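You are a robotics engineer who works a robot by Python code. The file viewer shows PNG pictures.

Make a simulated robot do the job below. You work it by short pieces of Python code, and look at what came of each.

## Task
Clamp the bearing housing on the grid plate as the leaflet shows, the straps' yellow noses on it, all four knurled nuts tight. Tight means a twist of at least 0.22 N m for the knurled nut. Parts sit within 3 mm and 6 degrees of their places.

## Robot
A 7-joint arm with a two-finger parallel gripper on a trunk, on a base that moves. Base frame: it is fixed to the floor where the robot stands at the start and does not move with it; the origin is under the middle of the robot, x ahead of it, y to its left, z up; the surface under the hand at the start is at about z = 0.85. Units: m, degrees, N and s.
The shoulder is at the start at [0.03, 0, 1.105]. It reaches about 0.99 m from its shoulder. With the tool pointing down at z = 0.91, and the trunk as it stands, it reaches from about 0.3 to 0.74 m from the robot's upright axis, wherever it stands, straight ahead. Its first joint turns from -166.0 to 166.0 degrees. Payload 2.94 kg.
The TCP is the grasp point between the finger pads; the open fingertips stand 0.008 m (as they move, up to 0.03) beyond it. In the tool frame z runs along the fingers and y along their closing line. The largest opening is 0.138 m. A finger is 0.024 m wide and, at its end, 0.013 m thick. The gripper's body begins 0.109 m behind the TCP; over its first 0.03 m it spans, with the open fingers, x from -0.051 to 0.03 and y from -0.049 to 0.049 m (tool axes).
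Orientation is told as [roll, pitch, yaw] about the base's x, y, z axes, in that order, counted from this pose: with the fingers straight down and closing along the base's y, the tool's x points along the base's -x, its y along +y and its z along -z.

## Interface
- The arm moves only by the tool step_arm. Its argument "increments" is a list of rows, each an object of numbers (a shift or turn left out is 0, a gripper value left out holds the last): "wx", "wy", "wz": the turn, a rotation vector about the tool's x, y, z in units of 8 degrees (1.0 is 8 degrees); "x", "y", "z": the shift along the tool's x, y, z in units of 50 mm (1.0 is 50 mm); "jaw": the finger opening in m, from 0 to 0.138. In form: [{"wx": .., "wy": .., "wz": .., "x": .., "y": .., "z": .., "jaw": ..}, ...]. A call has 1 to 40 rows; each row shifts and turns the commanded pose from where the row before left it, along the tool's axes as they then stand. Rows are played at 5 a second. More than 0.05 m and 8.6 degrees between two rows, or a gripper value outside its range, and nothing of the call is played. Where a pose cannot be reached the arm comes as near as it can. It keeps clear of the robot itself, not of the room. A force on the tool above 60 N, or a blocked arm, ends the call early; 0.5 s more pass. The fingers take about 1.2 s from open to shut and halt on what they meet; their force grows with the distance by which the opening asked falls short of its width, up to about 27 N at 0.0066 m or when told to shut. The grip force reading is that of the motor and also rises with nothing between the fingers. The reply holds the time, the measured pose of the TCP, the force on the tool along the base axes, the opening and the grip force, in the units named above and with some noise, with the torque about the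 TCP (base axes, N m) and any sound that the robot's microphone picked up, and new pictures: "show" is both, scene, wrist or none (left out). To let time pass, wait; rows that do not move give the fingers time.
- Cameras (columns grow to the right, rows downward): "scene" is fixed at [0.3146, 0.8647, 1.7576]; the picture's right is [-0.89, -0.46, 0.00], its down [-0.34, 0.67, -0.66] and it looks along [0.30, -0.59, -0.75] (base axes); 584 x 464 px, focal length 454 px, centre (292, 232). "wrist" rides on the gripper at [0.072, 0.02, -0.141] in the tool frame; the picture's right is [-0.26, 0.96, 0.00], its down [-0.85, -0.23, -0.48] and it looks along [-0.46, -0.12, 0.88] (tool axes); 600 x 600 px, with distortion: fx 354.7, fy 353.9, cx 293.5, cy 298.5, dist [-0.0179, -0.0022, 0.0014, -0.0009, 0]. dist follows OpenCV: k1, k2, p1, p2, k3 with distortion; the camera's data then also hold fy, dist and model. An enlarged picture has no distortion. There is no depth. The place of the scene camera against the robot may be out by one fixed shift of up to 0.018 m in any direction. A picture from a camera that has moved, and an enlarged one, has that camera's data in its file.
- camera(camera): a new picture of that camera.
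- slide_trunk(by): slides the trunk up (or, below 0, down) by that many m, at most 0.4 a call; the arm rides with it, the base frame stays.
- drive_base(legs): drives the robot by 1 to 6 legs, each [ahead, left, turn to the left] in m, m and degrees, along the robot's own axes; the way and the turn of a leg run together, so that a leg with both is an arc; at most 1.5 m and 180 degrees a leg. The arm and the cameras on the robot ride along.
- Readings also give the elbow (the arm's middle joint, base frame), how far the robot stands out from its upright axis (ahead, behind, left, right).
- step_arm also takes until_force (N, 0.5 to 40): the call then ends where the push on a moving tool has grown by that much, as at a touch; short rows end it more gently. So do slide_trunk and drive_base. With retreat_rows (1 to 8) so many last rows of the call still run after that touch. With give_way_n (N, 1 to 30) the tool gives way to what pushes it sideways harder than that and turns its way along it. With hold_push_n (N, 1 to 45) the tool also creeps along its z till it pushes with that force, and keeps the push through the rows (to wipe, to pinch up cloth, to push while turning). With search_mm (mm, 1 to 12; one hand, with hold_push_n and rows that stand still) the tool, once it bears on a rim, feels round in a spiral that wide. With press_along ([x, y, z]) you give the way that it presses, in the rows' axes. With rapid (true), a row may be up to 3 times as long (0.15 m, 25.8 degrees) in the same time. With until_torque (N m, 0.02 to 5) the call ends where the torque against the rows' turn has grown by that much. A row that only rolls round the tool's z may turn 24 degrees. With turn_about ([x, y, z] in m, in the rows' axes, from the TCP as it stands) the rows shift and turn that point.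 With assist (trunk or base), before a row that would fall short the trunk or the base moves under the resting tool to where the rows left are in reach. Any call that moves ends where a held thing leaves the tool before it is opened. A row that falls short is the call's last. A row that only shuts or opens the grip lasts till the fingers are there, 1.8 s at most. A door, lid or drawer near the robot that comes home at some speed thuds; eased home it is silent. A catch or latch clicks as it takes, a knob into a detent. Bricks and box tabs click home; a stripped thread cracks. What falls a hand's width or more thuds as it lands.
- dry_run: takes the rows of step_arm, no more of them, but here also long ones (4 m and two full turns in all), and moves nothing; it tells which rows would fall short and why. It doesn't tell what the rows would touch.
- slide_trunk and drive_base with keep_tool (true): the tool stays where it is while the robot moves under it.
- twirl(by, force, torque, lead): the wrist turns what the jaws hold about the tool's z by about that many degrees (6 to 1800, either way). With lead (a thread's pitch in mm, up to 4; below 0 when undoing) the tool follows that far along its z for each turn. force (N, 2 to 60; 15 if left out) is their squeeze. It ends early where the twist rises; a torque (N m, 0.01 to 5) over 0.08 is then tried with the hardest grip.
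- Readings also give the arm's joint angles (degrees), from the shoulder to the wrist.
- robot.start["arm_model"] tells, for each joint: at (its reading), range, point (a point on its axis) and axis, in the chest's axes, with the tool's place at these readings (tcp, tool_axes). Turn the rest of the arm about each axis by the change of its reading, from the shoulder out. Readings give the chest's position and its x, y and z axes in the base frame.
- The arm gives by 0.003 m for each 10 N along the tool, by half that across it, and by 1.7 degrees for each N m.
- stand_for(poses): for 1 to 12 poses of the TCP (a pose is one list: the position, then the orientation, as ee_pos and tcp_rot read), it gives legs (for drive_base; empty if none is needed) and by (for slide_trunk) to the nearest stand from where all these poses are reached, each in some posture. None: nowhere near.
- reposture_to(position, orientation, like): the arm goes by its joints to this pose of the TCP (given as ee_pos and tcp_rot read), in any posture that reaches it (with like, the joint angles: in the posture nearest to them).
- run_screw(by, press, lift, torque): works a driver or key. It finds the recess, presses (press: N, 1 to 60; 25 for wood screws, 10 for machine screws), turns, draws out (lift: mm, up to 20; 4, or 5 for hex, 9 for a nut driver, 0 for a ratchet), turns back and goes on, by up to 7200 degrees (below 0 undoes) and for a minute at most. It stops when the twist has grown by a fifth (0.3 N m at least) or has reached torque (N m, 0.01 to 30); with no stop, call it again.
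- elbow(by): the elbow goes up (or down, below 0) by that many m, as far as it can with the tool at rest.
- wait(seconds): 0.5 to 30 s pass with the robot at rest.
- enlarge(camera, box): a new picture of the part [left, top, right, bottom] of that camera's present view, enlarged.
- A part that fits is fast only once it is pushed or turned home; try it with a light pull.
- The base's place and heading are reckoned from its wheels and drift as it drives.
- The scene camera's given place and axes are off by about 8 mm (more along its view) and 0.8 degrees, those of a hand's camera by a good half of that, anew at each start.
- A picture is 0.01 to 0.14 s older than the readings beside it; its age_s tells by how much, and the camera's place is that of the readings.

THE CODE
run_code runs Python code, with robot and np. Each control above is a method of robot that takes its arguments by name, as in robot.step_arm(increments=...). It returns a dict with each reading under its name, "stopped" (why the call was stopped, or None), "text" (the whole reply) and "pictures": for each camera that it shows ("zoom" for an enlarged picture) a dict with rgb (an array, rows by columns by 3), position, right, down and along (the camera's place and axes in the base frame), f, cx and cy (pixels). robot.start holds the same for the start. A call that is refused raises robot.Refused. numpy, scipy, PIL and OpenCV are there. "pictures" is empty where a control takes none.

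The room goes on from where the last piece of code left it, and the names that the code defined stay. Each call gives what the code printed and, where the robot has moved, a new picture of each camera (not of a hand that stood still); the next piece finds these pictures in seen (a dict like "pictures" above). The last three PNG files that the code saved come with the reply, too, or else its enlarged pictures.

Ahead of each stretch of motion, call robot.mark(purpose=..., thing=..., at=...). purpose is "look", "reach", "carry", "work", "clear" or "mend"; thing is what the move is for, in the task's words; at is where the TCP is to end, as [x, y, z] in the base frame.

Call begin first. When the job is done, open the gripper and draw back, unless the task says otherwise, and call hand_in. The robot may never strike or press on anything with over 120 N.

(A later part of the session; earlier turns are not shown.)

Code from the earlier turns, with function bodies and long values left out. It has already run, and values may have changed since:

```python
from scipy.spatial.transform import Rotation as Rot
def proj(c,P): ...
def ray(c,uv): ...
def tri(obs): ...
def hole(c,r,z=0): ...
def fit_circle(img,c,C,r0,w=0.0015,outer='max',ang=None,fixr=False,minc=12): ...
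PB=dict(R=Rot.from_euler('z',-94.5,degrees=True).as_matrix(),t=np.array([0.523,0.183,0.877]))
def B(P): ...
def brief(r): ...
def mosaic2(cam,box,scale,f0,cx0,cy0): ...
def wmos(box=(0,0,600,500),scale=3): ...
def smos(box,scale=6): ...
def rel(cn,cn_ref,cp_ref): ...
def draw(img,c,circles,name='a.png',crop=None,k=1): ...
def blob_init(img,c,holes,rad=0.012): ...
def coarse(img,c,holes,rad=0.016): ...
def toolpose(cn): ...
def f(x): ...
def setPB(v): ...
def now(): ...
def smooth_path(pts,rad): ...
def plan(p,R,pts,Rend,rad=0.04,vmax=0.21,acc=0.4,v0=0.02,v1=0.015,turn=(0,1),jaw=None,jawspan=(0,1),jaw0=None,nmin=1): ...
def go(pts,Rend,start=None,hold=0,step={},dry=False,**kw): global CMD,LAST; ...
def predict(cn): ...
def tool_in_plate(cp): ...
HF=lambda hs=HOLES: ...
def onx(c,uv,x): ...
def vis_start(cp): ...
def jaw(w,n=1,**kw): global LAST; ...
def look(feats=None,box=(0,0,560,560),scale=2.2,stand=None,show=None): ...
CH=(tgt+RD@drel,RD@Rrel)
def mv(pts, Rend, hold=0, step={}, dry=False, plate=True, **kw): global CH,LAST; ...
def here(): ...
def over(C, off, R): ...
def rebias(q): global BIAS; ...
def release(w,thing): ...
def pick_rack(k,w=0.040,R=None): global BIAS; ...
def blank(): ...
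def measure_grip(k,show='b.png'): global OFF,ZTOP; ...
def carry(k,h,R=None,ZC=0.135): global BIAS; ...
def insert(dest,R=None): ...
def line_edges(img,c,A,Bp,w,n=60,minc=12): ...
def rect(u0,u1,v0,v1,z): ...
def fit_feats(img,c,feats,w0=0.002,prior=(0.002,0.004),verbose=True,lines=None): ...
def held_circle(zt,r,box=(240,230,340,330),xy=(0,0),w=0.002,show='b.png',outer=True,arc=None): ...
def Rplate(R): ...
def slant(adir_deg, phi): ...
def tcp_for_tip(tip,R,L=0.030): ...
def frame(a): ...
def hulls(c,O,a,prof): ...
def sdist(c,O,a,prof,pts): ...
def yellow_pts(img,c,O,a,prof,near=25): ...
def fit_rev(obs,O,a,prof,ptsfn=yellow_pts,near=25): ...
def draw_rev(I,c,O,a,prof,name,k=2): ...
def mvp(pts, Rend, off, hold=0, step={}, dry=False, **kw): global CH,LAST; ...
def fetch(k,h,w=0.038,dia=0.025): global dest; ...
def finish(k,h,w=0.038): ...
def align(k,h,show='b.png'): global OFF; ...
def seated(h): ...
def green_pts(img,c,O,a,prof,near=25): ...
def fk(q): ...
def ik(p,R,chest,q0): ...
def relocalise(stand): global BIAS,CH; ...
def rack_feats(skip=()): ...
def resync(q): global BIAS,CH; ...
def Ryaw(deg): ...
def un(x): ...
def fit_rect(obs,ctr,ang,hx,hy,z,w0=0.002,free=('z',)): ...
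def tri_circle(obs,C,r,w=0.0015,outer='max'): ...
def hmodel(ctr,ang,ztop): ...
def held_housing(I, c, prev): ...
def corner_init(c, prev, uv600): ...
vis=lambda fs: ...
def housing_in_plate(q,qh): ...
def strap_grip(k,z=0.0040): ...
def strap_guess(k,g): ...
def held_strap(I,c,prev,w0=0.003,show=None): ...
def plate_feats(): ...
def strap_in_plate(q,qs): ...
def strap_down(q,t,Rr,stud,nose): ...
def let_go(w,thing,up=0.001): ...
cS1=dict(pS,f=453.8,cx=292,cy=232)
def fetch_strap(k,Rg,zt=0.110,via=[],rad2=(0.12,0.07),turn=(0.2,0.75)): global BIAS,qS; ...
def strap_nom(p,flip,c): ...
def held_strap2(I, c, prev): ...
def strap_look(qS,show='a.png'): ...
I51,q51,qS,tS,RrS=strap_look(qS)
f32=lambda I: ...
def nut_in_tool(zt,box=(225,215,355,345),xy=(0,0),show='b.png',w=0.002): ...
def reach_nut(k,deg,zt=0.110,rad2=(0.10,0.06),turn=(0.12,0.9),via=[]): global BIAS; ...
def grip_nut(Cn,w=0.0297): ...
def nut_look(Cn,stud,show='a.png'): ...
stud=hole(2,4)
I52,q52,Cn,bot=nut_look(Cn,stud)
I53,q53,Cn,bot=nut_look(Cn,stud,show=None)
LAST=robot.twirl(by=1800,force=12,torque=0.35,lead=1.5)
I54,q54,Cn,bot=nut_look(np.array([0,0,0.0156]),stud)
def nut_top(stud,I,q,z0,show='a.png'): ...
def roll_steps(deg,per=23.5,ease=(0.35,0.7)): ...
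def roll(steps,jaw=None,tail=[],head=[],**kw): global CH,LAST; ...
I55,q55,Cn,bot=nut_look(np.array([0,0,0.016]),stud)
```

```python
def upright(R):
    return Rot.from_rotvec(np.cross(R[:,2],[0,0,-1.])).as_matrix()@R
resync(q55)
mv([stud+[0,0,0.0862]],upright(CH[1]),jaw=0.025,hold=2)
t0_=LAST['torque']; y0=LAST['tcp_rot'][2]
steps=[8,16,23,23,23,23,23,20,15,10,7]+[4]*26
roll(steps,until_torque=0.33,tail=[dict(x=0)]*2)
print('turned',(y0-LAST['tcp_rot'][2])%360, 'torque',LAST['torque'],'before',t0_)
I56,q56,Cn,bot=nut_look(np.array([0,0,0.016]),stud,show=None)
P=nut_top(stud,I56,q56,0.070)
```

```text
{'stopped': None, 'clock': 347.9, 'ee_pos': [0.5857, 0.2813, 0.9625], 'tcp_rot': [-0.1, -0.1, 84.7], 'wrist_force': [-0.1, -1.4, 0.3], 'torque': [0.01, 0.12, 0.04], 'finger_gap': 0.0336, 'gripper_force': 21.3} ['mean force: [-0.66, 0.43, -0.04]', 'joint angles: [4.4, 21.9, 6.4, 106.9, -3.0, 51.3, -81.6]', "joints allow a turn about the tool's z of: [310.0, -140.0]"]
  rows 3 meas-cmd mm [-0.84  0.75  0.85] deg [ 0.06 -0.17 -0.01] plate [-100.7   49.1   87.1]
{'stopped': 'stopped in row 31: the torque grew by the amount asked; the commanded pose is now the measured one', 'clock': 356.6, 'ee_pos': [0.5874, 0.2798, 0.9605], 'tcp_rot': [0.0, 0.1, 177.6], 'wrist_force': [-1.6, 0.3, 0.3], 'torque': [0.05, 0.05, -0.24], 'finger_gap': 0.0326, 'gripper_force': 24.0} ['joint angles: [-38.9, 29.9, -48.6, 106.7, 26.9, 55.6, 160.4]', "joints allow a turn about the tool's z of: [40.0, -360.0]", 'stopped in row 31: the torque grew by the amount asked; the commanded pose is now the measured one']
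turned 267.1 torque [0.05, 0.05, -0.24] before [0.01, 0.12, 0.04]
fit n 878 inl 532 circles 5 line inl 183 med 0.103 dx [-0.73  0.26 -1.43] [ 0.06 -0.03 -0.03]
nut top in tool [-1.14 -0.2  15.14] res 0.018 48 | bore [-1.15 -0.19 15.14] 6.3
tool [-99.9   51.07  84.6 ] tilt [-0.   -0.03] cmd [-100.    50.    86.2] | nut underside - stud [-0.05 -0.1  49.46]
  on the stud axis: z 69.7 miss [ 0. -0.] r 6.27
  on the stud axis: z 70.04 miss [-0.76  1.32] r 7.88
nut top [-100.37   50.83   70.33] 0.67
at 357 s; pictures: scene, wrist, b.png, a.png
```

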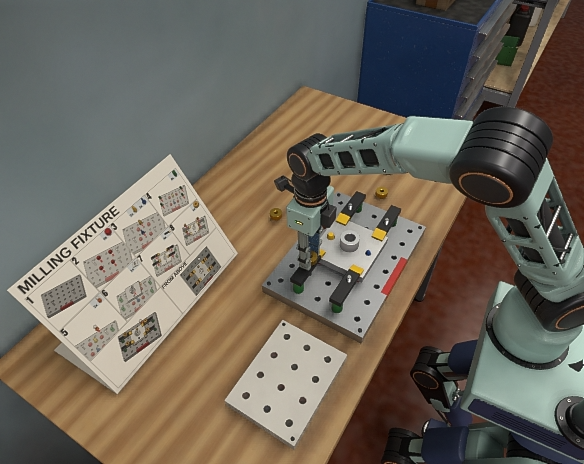

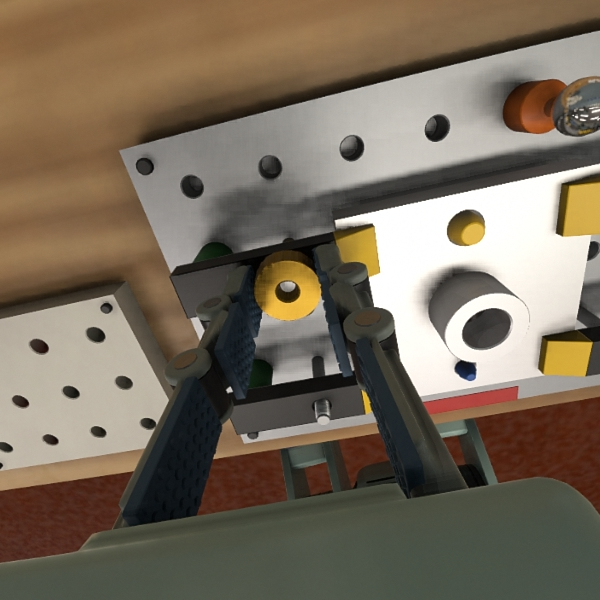

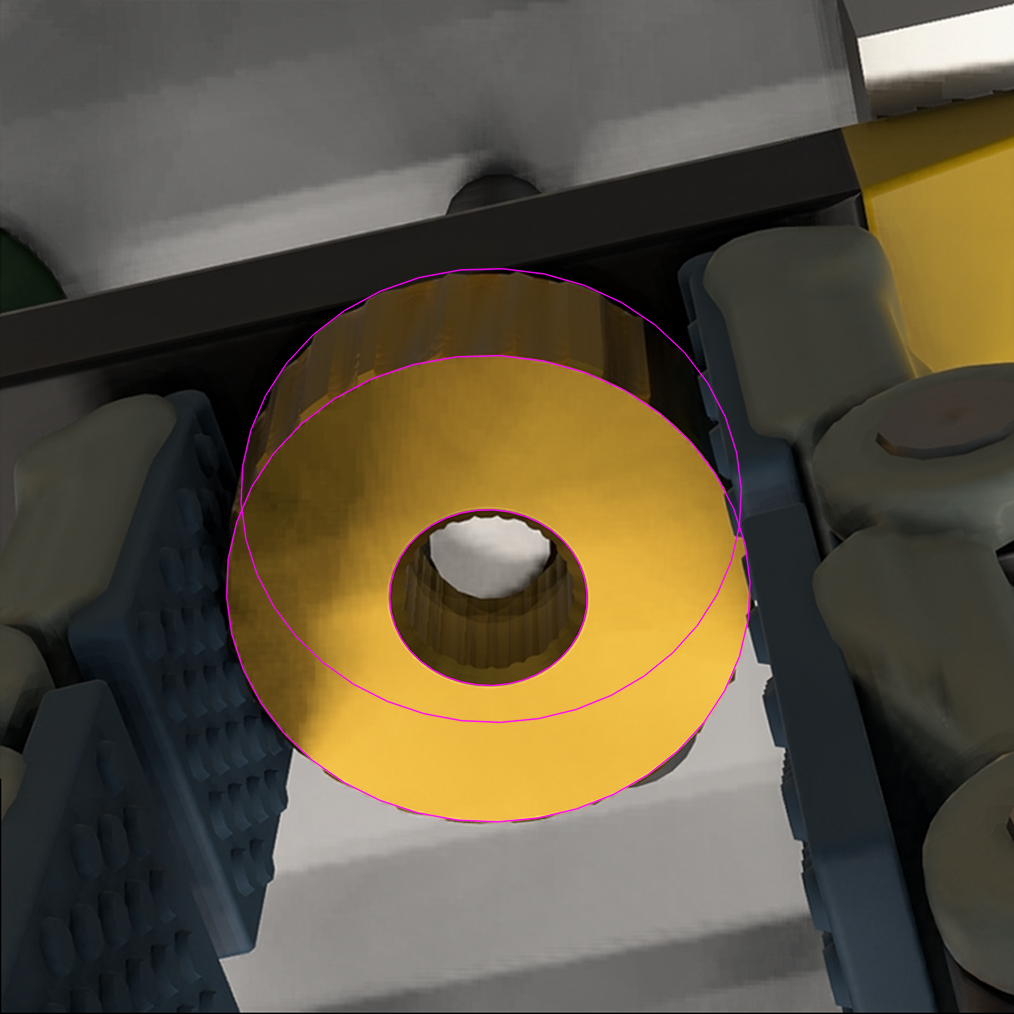

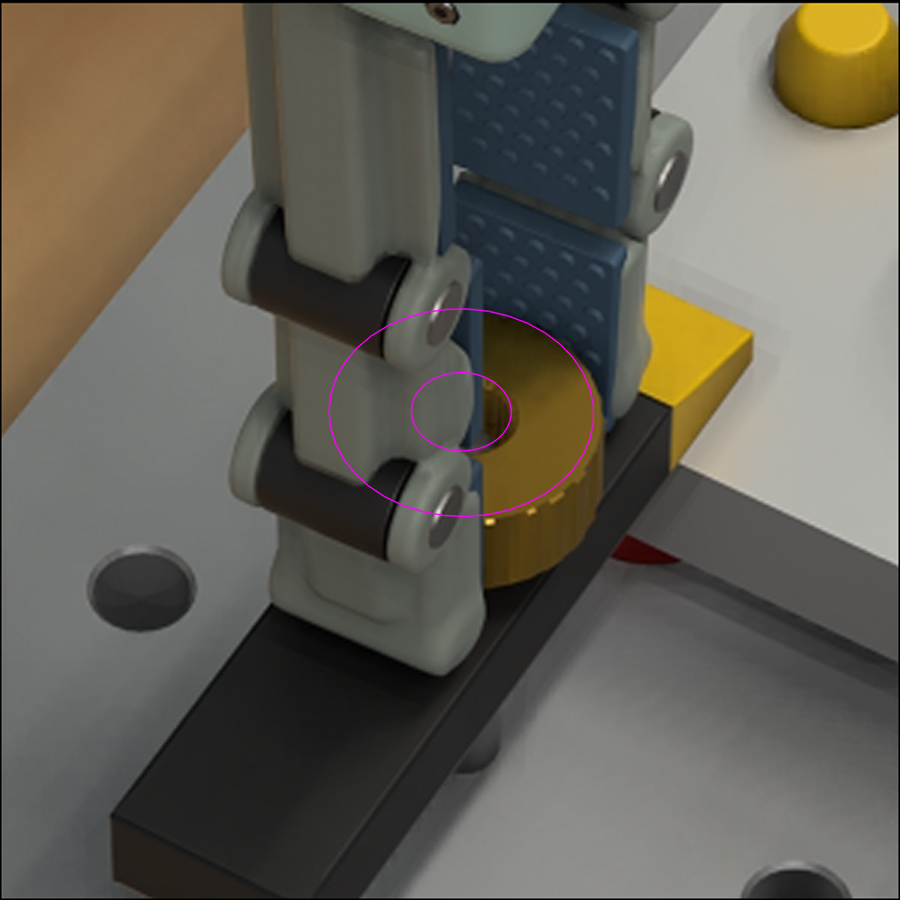

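```python
resync(q56); y0=LAST['tcp_rot'][2]
roll([1.5,1.5],tail=[dict(x=0)]*2)
print('turned',(y0-LAST['tcp_rot'][2])%360, 'torque',LAST['torque'])
Cn=nut_in_tool(0.015,xy=(-0.001,0))
```

```text
{'stopped': None, 'clock': 357.5, 'ee_pos': [0.5874, 0.2798, 0.9605], 'tcp_rot': [0.0, 0.0, 176.1], 'wrist_force': [-0.7, 0.4, -0.5], 'torque': [-0.06, -0.01, 0.38], 'finger_gap': 0.0326, 'gripper_force': 24.0} ['mean force: [0.0, -0.41, -0.15]', 'joint angles: [-39.2, 30.0, -48.9, 106.7, 27.2, 55.7, 161.7]', "joints allow a turn about the tool's z of: [40.0, -360.0]"]
turned 1.5 torque [-0.06, -0.01, 0.38]
nut top in tool [-1.12 -0.2  15.08] res 0.018 48 | bore [-1.13 -0.18 15.08] 6.29
at 358 s; pictures: scene, wrist, b.png
```

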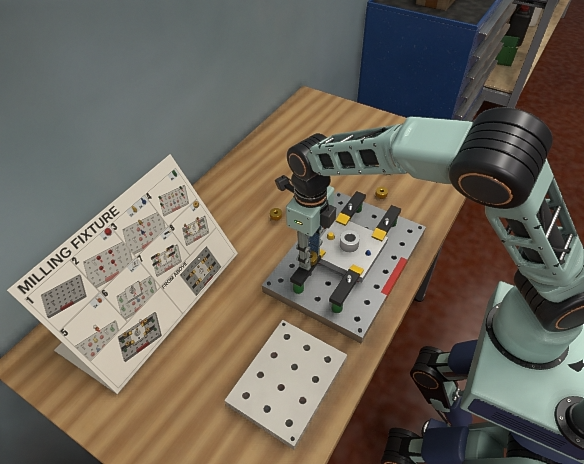

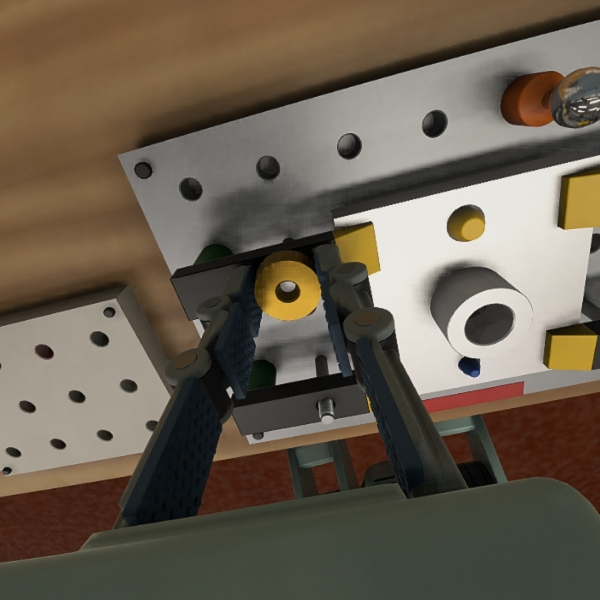

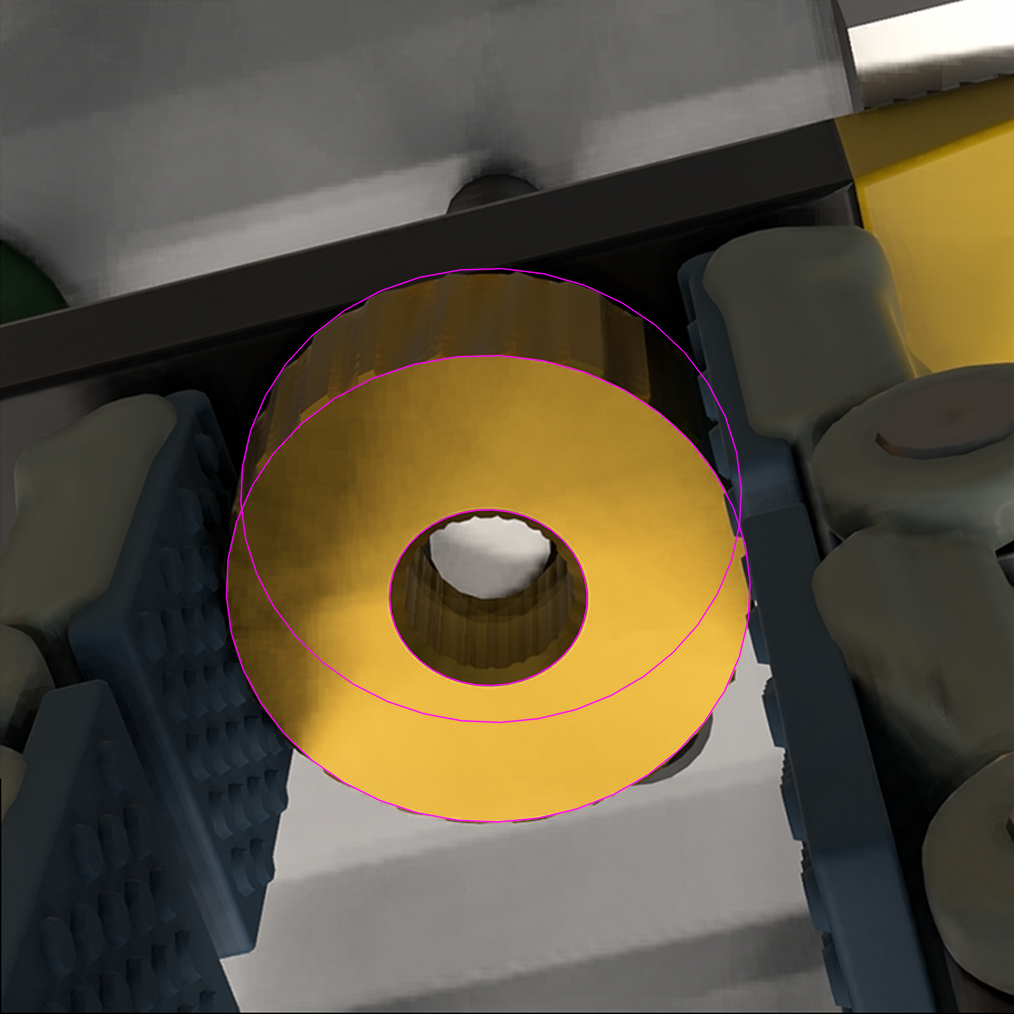

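```python
p,R=now(); CH=(CH[0],R)
robot.mark(purpose='clear',thing='knurled nut',at=B(stud+[0,0,0.12]).tolist())
LAST=robot.step_arm(increments=[dict(jaw=0.046)]); brief(LAST)
I,c,_=wmos((0,0,600,500),2.4); q=fit_feats(I,predict(c),plate_feats()+rack_feats(),w0=0.0025); resync(q); print(here())
P=nut_top(stud,I,q,0.070,show=None)
Cn=reach_nut('n3',-55,zt=0.120,rad2=(0.08,0.06),turn=(0.08,0.92)); print(LAST['joint angles'])
if abs(Cn[0])<0.002 and abs(Cn[1])<0.002 and abs(Cn[2]-0.0155)<0.002: Cn=grip_nut(Cn*[0.7,1,1],0.0294)
```

```text
{'stopped': None, 'clock': 358.1, 'ee_pos': [0.5875, 0.2798, 0.9605], 'tcp_rot': [0.1, 0.0, 175.2], 'wrist_force': [-0.2, 1.1, -1.1], 'torque': [0.0, 0.01, 0.02], 'finger_gap': 0.0459, 'gripper_force': 0.2} ['mean force: [-0.29, 0.06, -0.41]', 'joint angles: [-39.3, 30.1, -49.1, 106.7, 27.3, 55.8, 162.5]', "joints allow a turn about the tool's z of: [40.0, -360.0]"]
fit n 888 inl 488 circles 5 line inl 159 med 0.125 dx [-0.83 -0.08 -1.2 ] [-0.08 -0.04 -0.15]
[-0.0998  0.0511  0.0846]
  on the stud axis: z 69.78 miss [ 0.03 -0.01] r 6.26
  on the stud axis: z 69.63 miss [ 0.02 -0.03] r 6.33
nut top [-100.     49.95   69.67] 0.01
{'stopped': None, 'clock': 363.2, 'ee_pos': [0.7584, 0.1297, 0.8835], 'tcp_rot': [0.2, -0.1, -60.1], 'wrist_force': [-0.4, 1.3, 0.1], 'torque': [0.02, 0.02, 0.0], 'finger_gap': 0.05, 'gripper_force': 0.1} ['mean force: [0.17, -0.15, -0.06]', 'joint angles: [4.5, 57.3, -17.2, 59.3, 16.0, 65.3, 38.9]', "joints allow a turn about the tool's z of: [150.0, -240.0]"]
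  rows 25 meas-cmd mm [0.25 0.06 1.79] deg [ 0.12 -0.14 -0.05] plate [ 35.5 235.9   9.3]
nut top in tool [-0.45  0.09 15.78] res 0.016 48 | bore [-0.48  0.11 15.78] 6.3
[4.5, 57.3, -17.2, 59.3, 16.0, 65.3, 38.9]
{'stopped': None, 'clock': 364.6, 'ee_pos': [0.7585, 0.1298, 0.8836], 'tcp_rot': [0.2, -0.1, -60.1], 'wrist_force': [-0.2, -1.3, 0.5], 'torque': [0.03, 0.01, 0.04], 'finger_gap': 0.0331, 'gripper_force': 12.7} ['mean force: [0.17, -0.15, 0.19]', 'joint angles: [4.5, 57.3, -17.2, 59.3, 16.0, 65.3, 38.9]', "joints allow a turn about the tool's z of: [150.0, -240.0]"]
  rows 4 meas-cmd mm [0.13 0.43 1.79] deg [ 0.13 -0.16 -0.06] plate [ 35.4 235.9   9.3]
nut top in tool [-0.47 -0.17 15.82] res 0.026 48 | bore [-0.5  -0.16 15.82] 6.31
at 365 s; pictures: scene, wrist, b.png
```

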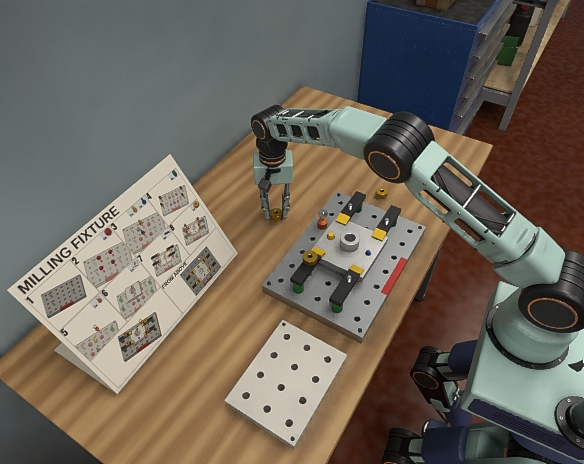

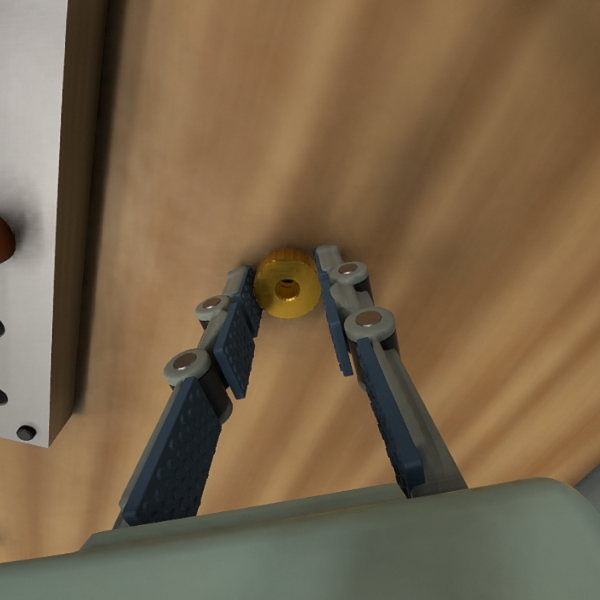

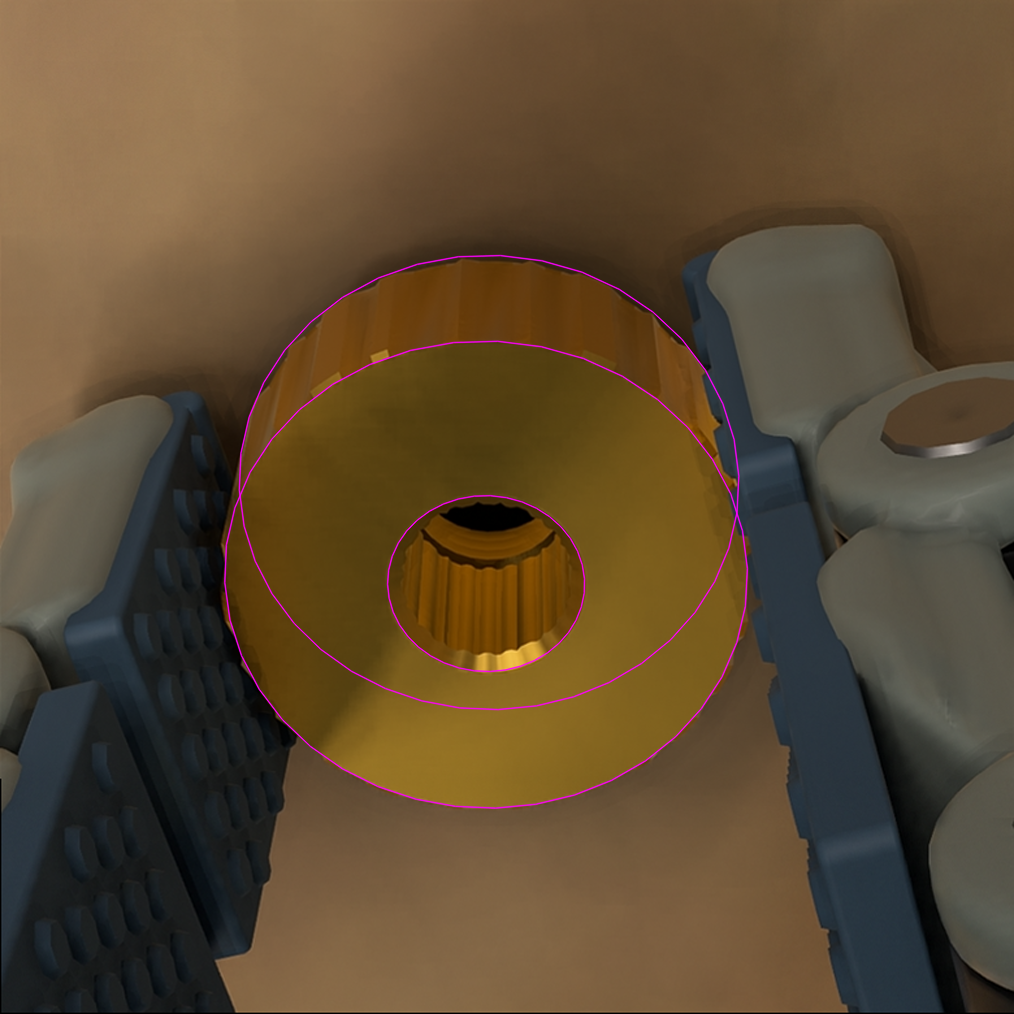

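```python
def carry_nut(stud,deg,via,zt=0.108):
    robot.mark(purpose='carry',thing='knurled nut',at=B(stud+[0,0,0.092]).tolist())
    h=here(); R=Ryaw(deg); o=-(PB['R'].T@R@np.array([Cn[0],Cn[1],0]))
    mv([[h[0],h[1],0.05],[via[0],via[1],zt],stud+o+[0,0,zt],stud+o+[0,0,0.1005]],R,rad=[(0.035,0.03),(0.035,0.04),(0.025,zt-0.101)],vmax=0.18,acc=0.25,v0=0.012,v1=0.008,turn=(0.03,0.95),hold=3)
def lower_nut(q,bot,stud):
    rebias(q); h=here(); d=np.r_[(stud-bot)[:2],0]
    mv([h+d+[0,0,-0.002],h+d+[0,0,0.0535-bot[2]]],CH[1],rad=0.001,vmax=0.008,v0=0.008,v1=0.005,hold=2,step=dict(until_force=3))
stud=hole(6,4)
carry_nut(stud,70,(0.056,0.178))
I57,q57,Cn,bot=nut_look(Cn,stud); print(LAST['joint angles'])
if not LAST['stopped'] and np.hypot(*(bot-stud)[:2])<0.002 and 0.063<bot[2]<0.068:
    lower_nut(q57,bot,stud)
    I58,q58,Cn,bot=nut_look(Cn,stud,show=None); resync(q58)
    P=nut_top(stud,I58,q58,0.076,show='c.png')
```

```text
{'stopped': None, 'clock': 369.5, 'ee_pos': [0.5689, 0.0814, 0.9777], 'tcp_rot': [0.2, -0.1, 65.0], 'wrist_force': [-0.1, -0.1, -0.9], 'torque': [0.01, -0.01, 0.0], 'finger_gap': 0.0331, 'gripper_force': 13.1} ['mean force: [-0.17, 0.14, -1.29]', 'joint angles: [28.6, 23.9, 6.4, 100.8, -3.1, 55.6, -86.4]', "joints allow a turn about the tool's z of: [310.0, -130.0]"]
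  rows 24 meas-cmd mm [-0.94  0.15  2.36] deg [0.12 0.07 0.04] plate [100.3  48.7 102.9]
fit n 1016 inl 750 circles 13 line inl 153 med 0.068 dx [-0.01  1.14 -1.41] [-0.05 -0.01  0.03]
nut top in tool [-0.4  -0.12 15.63] res 0.061 48 | bore [-0.4  -0.11 15.63] 6.29
tool [100.31  49.72 101.4 ] tilt [-0.1  -0.13] cmd [100.38  49.68 100.5 ] | nut underside - stud [-0.1  -0.12 65.77]
[28.6, 23.9, 6.4, 100.8, -3.1, 55.6, -86.4]
{'stopped': "stopped in row 8: the force on the tool changed by as much as was asked; the commanded pose now lies on the row's line, as far along as the tool got", 'clock': 371.6, 'ee_pos': [0.5688, 0.0817, 0.9674], 'tcp_rot': [0.1, -0.1, 64.9], 'wrist_force': [-0.7, -0.3, -0.4], 'torque': [-0.03, -0.04, -0.05], 'finger_gap': 0.0331, 'gripper_force': 13.2} ['joint angles: [28.5, 24.7, 6.3, 101.4, -3.2, 54.2, -86.2]', "joints allow a turn about the tool's z of: [310.0, -130.0]", "stopped in row 8: the force on the tool changed by as much as was asked; the commanded pose now lies on the row's line, as far along as the tool got"]
STOPPED clock: 371.6
ee_pos: [0.5688, 0.0817, 0.9674]
tcp_rot: [0.1, -0.1, 64.9]
wrist_force: [-0.7, -0.3, -0.4]
torque: [-0.03, -0.04, -0.05]
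finger_gap: 0.0331
gripper_force: 13.2
joint angles: [28.5, 24.7, 6.3, 101.4, -3.2, 54.2, -86.2]
elbow: [0.2867, 0.1897, 1.416]
joints allow a turn about the tool's z of: [310.0, -130.0]
trunk travel left (down, up): [-0.325, 0.129]
robot x, y, heading: [0.0991, 0.2745, -0.4]
stands out: [0.53, 0.283, 0.283, 0.283]
chest position: [0.0964, 0.2778, 1.1036]
chest axes: [[1.0, -0.0067, 0.0], [0.0067, 1.0, 0.0], [0.0, 0.0, 1.0]]
stopped in row 8: the force on the tool changed by as much as was asked; the commanded pose now lies on the row's line, as far along as the tool got
  rows 10 meas-cmd mm [0.04 0.07 0.9 ] deg [0. 0. 0.] plate [100.2  47.8  93. ]
fit n 906 inl 666 circles 13 line inl 133 med 0.062 dx [ 0.42  1.94 -1.62] [0.04 0.08 0.06]
nut top in tool [-0.45 -0.17 15.81] res 0.026 48 | bore [-0.46 -0.16 15.81] 6.3
tool [100.38  49.8   91.49] tilt [-0.09 -0.11] cmd [100.2   47.83  93.  ] | nut underside - stud [-0.05  0.04 55.68]
  on the stud axis: z 75.87 miss [0.02 0.03] r 6.29
  on the stud axis: z 75.88 miss [ 0.05 -0.11] r 6.28
nut top [100.04  49.95  75.89] 0.07
at 372 s; pictures: scene, wrist, a.png, b.png, c.png
```

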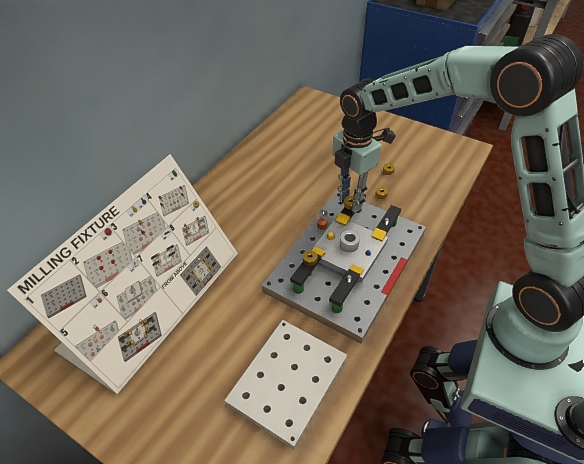

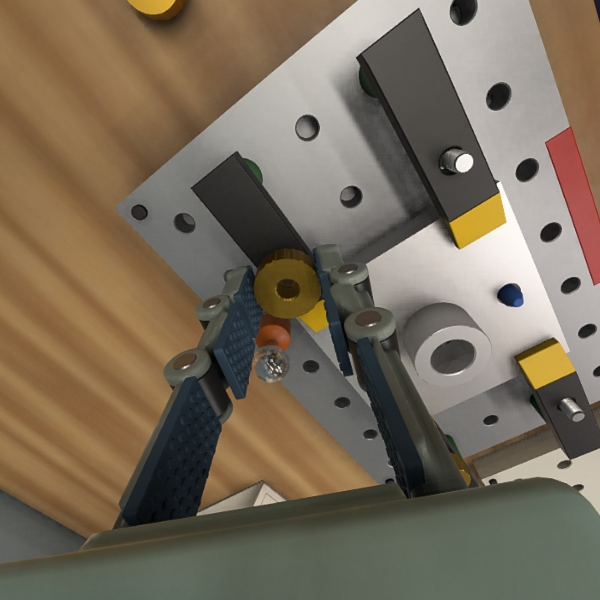

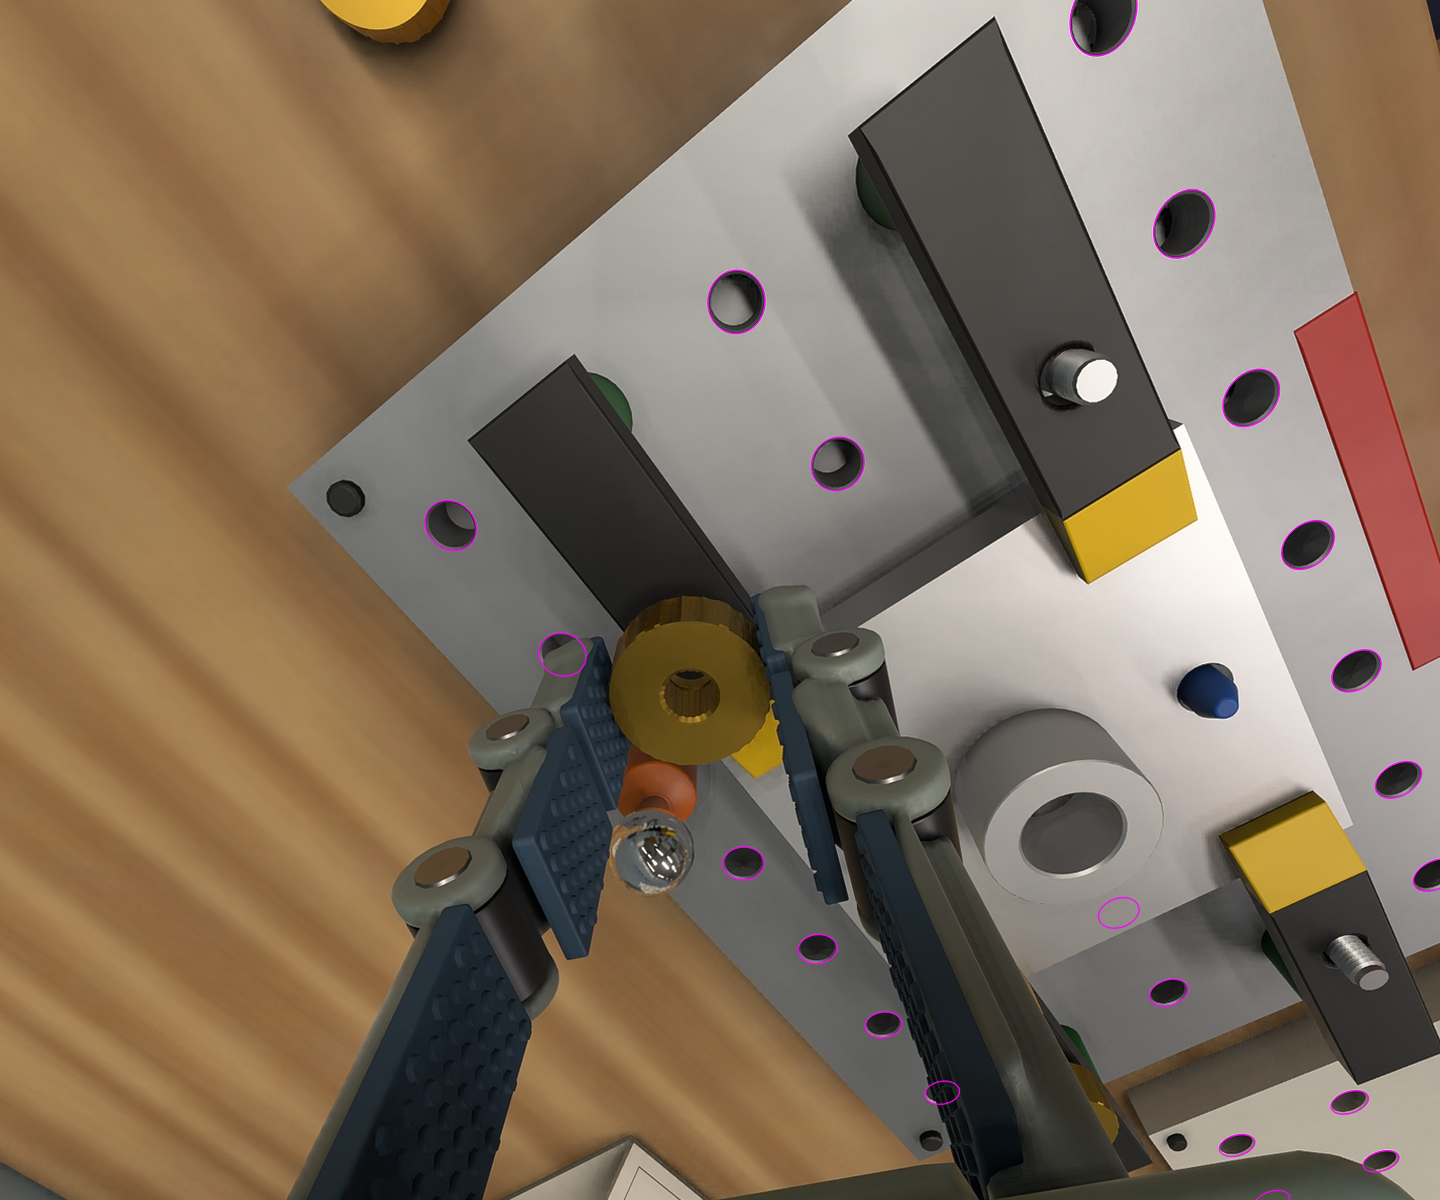

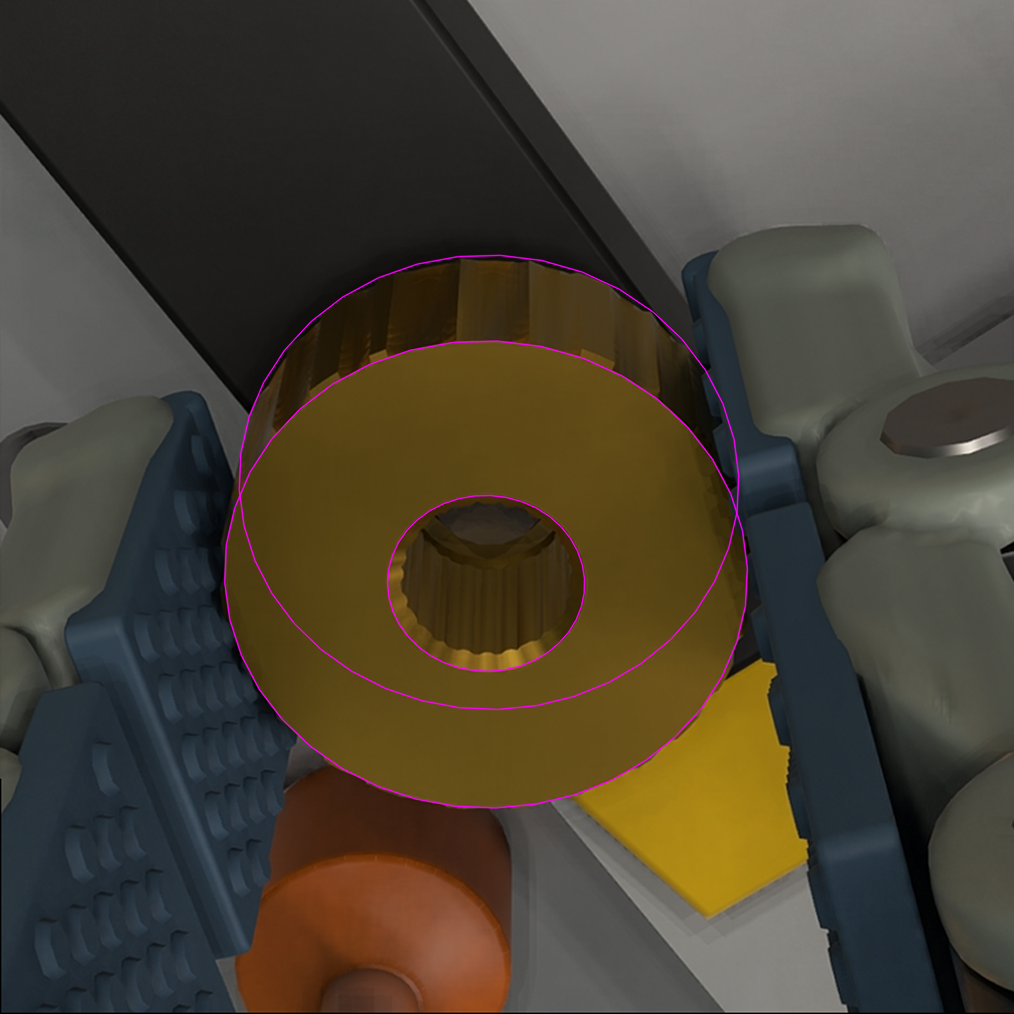

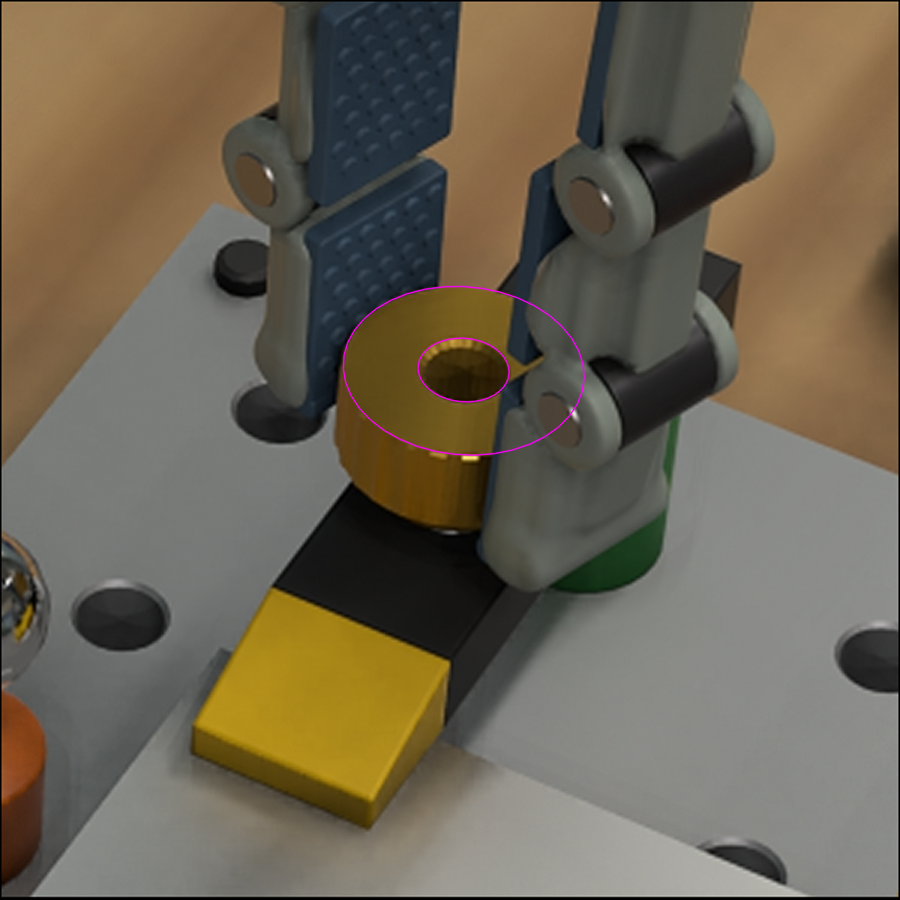

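```python
def stroke(fwd,back,close=None,extra=0.0,opn=0.042,fix=None):
    # one stroke on the nut: (shut), roll on with the pitch, open, roll back
    global CH,LAST
    st=roll_steps(fwd); dz=fwd/360*0.0015+extra
    rows=[] if close is None else [dict(jaw=close)]
    fw=[dict(wz=float(s/8)) for s in st]
    fw[0]['z']=fw[-1]['z']=dz/2/0.05
    assert abs(st[0])<8.5
    rows+=fw+[dict(x=0),dict(jaw=opn)]
    bk=[dict(wz=float(s/8)) for s in roll_steps(-back)]
    if fix is not None:
        bk[-1].update(x=fix[0]/0.05,y=fix[1]/0.05,z=fix[2]/0.05)
    rows+=bk
    LAST=robot.step_arm(increments=rows,until_torque=0.25); brief(LAST)
    if LAST['stopped']: p,R=now(); CH=(p,R)
    else:
        R=CH[1]@Rot.from_euler('z',fwd-back,degrees=True).as_matrix()
        CH=(CH[0]+CH[1][:,2]*dz+(0 if fix is None else R@np.array(fix)),R)
    print('  joints',LAST['joint angles'])
def check_nut(stud,z0,show=None):
    I,c,_=wmos((0,0,600,500),2.4); q=fit_feats(I,predict(c),plate_feats()+rack_feats(),w0=0.0025)
    p,R=tool_in_plate(q); a=fit_circle(f32(I),q,stud+[0,0,z0],0.00627,0.0012,outer=True,minc=6)
    d=ray(q,proj(q,a[0])); t=np.dot((stud-q['p'])[:2],d[:2])/np.dot(d[:2],d[:2]); z=(q['p']+d*t)[2]
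    print('tool-stud',np.round((p-stud)*1e3,2),'tilt',np.round(np.degrees(R[:2,2]),2),'| nut top z',round(z*1e3,2),'r',round(a[1]*1e3,2),'miss',np.round((q['p']+d*t-stud)[:2]*1e3,2))
    if show: draw(I,q,[(stud+[0,0,z],0.00627),(stud+[0,0,z],0.0166)],show)
    return I,q,z
robot.mark(purpose='work',thing='knurled nut',at=B(stud+[0,0,0.0855]).tolist())
stroke(255,310,extra=0.0003)
I,q,zn=check_nut(stud,0.0748,'a.png')
```

```text
{'stopped': None, 'clock': 378.4, 'ee_pos': [0.5681, 0.0803, 0.9658], 'tcp_rot': [0.1, 0.1, 120.2], 'wrist_force': [0.6, 0.8, -0.2], 'torque': [0.03, 0.03, 0.02], 'finger_gap': 0.0416, 'gripper_force': 0.1} ['joint angles: [38.3, 25.6, 19.0, 101.7, -10.1, 54.3, -135.7]', "joints allow a turn about the tool's z of: [360.0, -80.0]"]
  joints [38.3, 25.6, 19.0, 101.7, -10.1, 54.3, -135.7]
fit n 560 inl 442 circles 6 line inl 150 med 0.043 dx [ 0.07  0.28 -1.55] [-0.01  0.06 -0.57]
tool-stud [ 0.73 -0.47 90.13] tilt [ 0.19 -0.03] | nut top z 74.88 r 6.28 miss [-0.01  0.03]
at 378 s; pictures: scene, wrist, a.png
```

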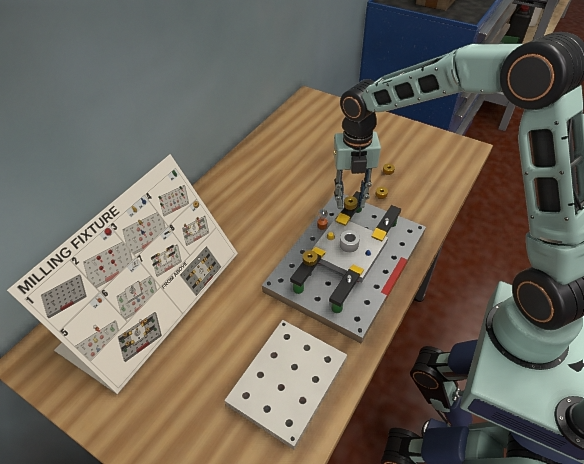

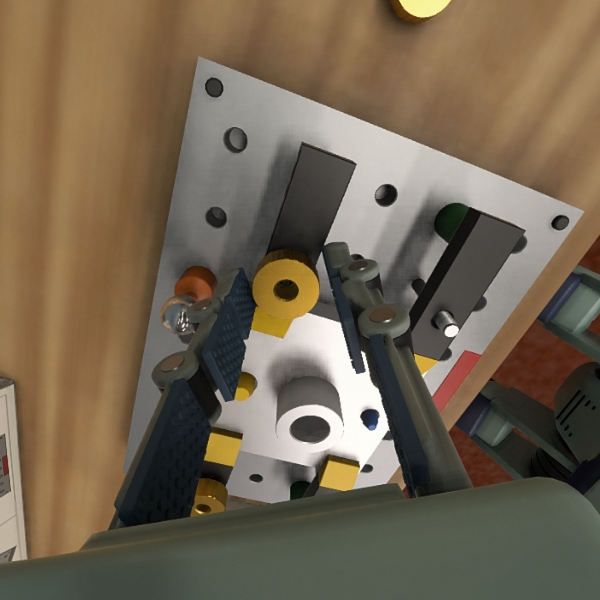

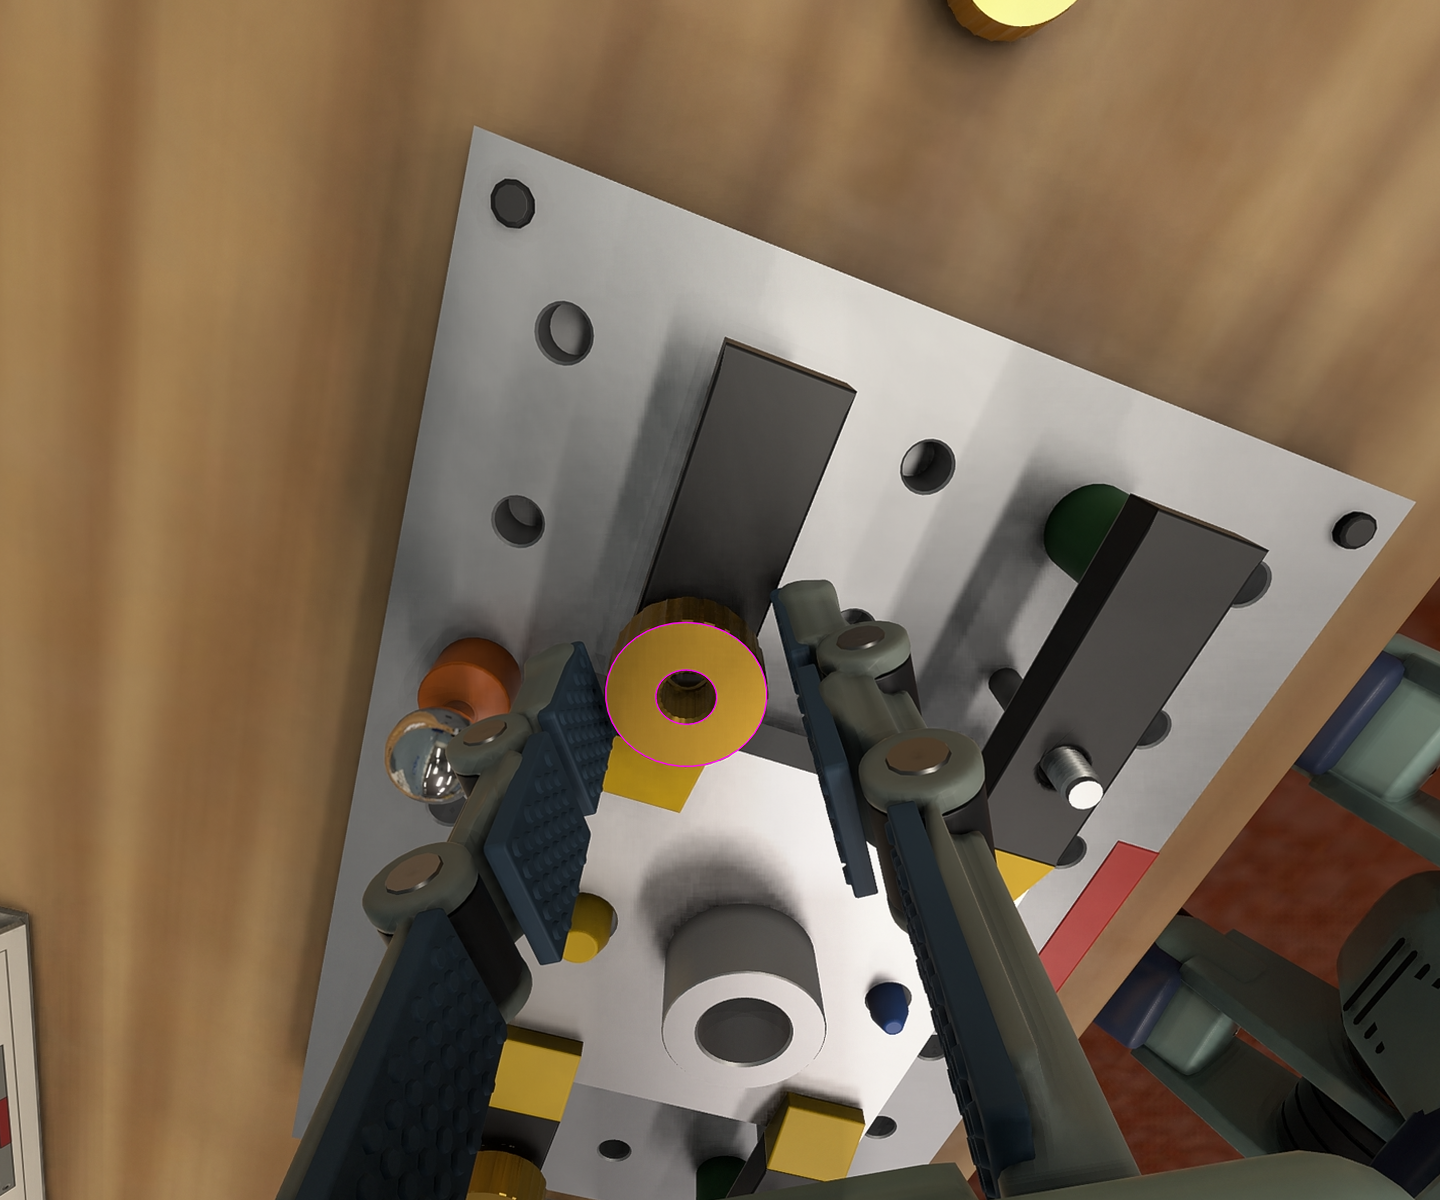

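```python
def stroke(fwd,back,close=None,extra=0.0,opn=0.042,pre=None):
    # one stroke on the nut: (shut), roll on with the pitch, open, roll back; pre: a small centring shift (plate axes)
    global CH,LAST
    st=roll_steps(fwd); dz=fwd/360*0.0015+extra
    rows=[] if close is None else [dict(jaw=close)]
    fw=[dict(wz=float(s/8)) for s in st]
    fw[0]['z']=fw[-1]['z']=dz/2/0.05
    sh=np.zeros(3) if pre is None else PB['R']@np.array([pre[0],pre[1],0.])
    d=CH[1].T@sh/0.05; fw[0].update(x=float(d[0]),y=float(d[1]))
    assert abs(st[0])<8.5
    rows+=fw+[dict(x=0),dict(jaw=opn)]+[dict(wz=float(s/8)) for s in roll_steps(-back)]
    LAST=robot.step_arm(increments=rows,until_torque=0.25); brief(LAST)
    if LAST['stopped']: CH=now()
    else: CH=(CH[0]+CH[1][:,2]*dz+sh,CH[1]@Rot.from_euler('z',fwd-back,degrees=True).as_matrix())
    return not LAST['stopped']
ok=stroke(312,312,close=0.0294,pre=(-0.0005,0.0003)) and stroke(312,312,close=0.0294) and stroke(312,312,close=0.0294)
I,q,zn=check_nut(stud,0.071,'a.png')
```

```text
{'stopped': None, 'clock': 386.3, 'ee_pos': [0.5673, 0.0823, 0.9649], 'tcp_rot': [0.2, 0.0, 120.1], 'wrist_force': [1.0, 0.0, 0.0], 'torque': [-0.01, 0.0, 0.01], 'finger_gap': 0.042, 'gripper_force': 0.0} ['joint angles: [38.0, 25.7, 18.5, 101.7, -9.8, 54.3, -135.9]', "joints allow a turn about the tool's z of: [360.0, -80.0]"]
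{'stopped': None, 'clock': 394.1, 'ee_pos': [0.5683, 0.0834, 0.9636], 'tcp_rot': [0.1, 0.1, 120.1], 'wrist_force': [1.3, -0.3, -0.3], 'torque': [0.0, -0.01, -0.01], 'finger_gap': 0.0419, 'gripper_force': 0.0} ['joint angles: [38.8, 25.9, 19.6, 101.8, -10.6, 54.0, -135.2]', "joints allow a turn about the tool's z of: [360.0, -80.0]"]
{'stopped': None, 'clock': 402.1, 'ee_pos': [0.5686, 0.0806, 0.9627], 'tcp_rot': [-0.1, 0.2, 120.0], 'wrist_force': [0.0, -0.2, -0.3], 'torque': [-0.04, 0.04, 0.05], 'finger_gap': 0.0415, 'gripper_force': 0.0} ['joint angles: [38.4, 25.8, 19.1, 102.0, -10.2, 53.6, -135.5]', "joints allow a turn about the tool's z of: [360.0, -80.0]"]
fit n 553 inl 440 circles 5 line inl 147 med 0.044 dx [ 0.24  1.02 -0.5 ] [ 0.1  -0.06  0.09]
tool-stud [-0.26  0.52 86.34] tilt [0.13 0.21] | nut top z 71.0 r 6.28 miss [-0.  0.]
at 402 s; pictures: scene, wrist, a.png
```

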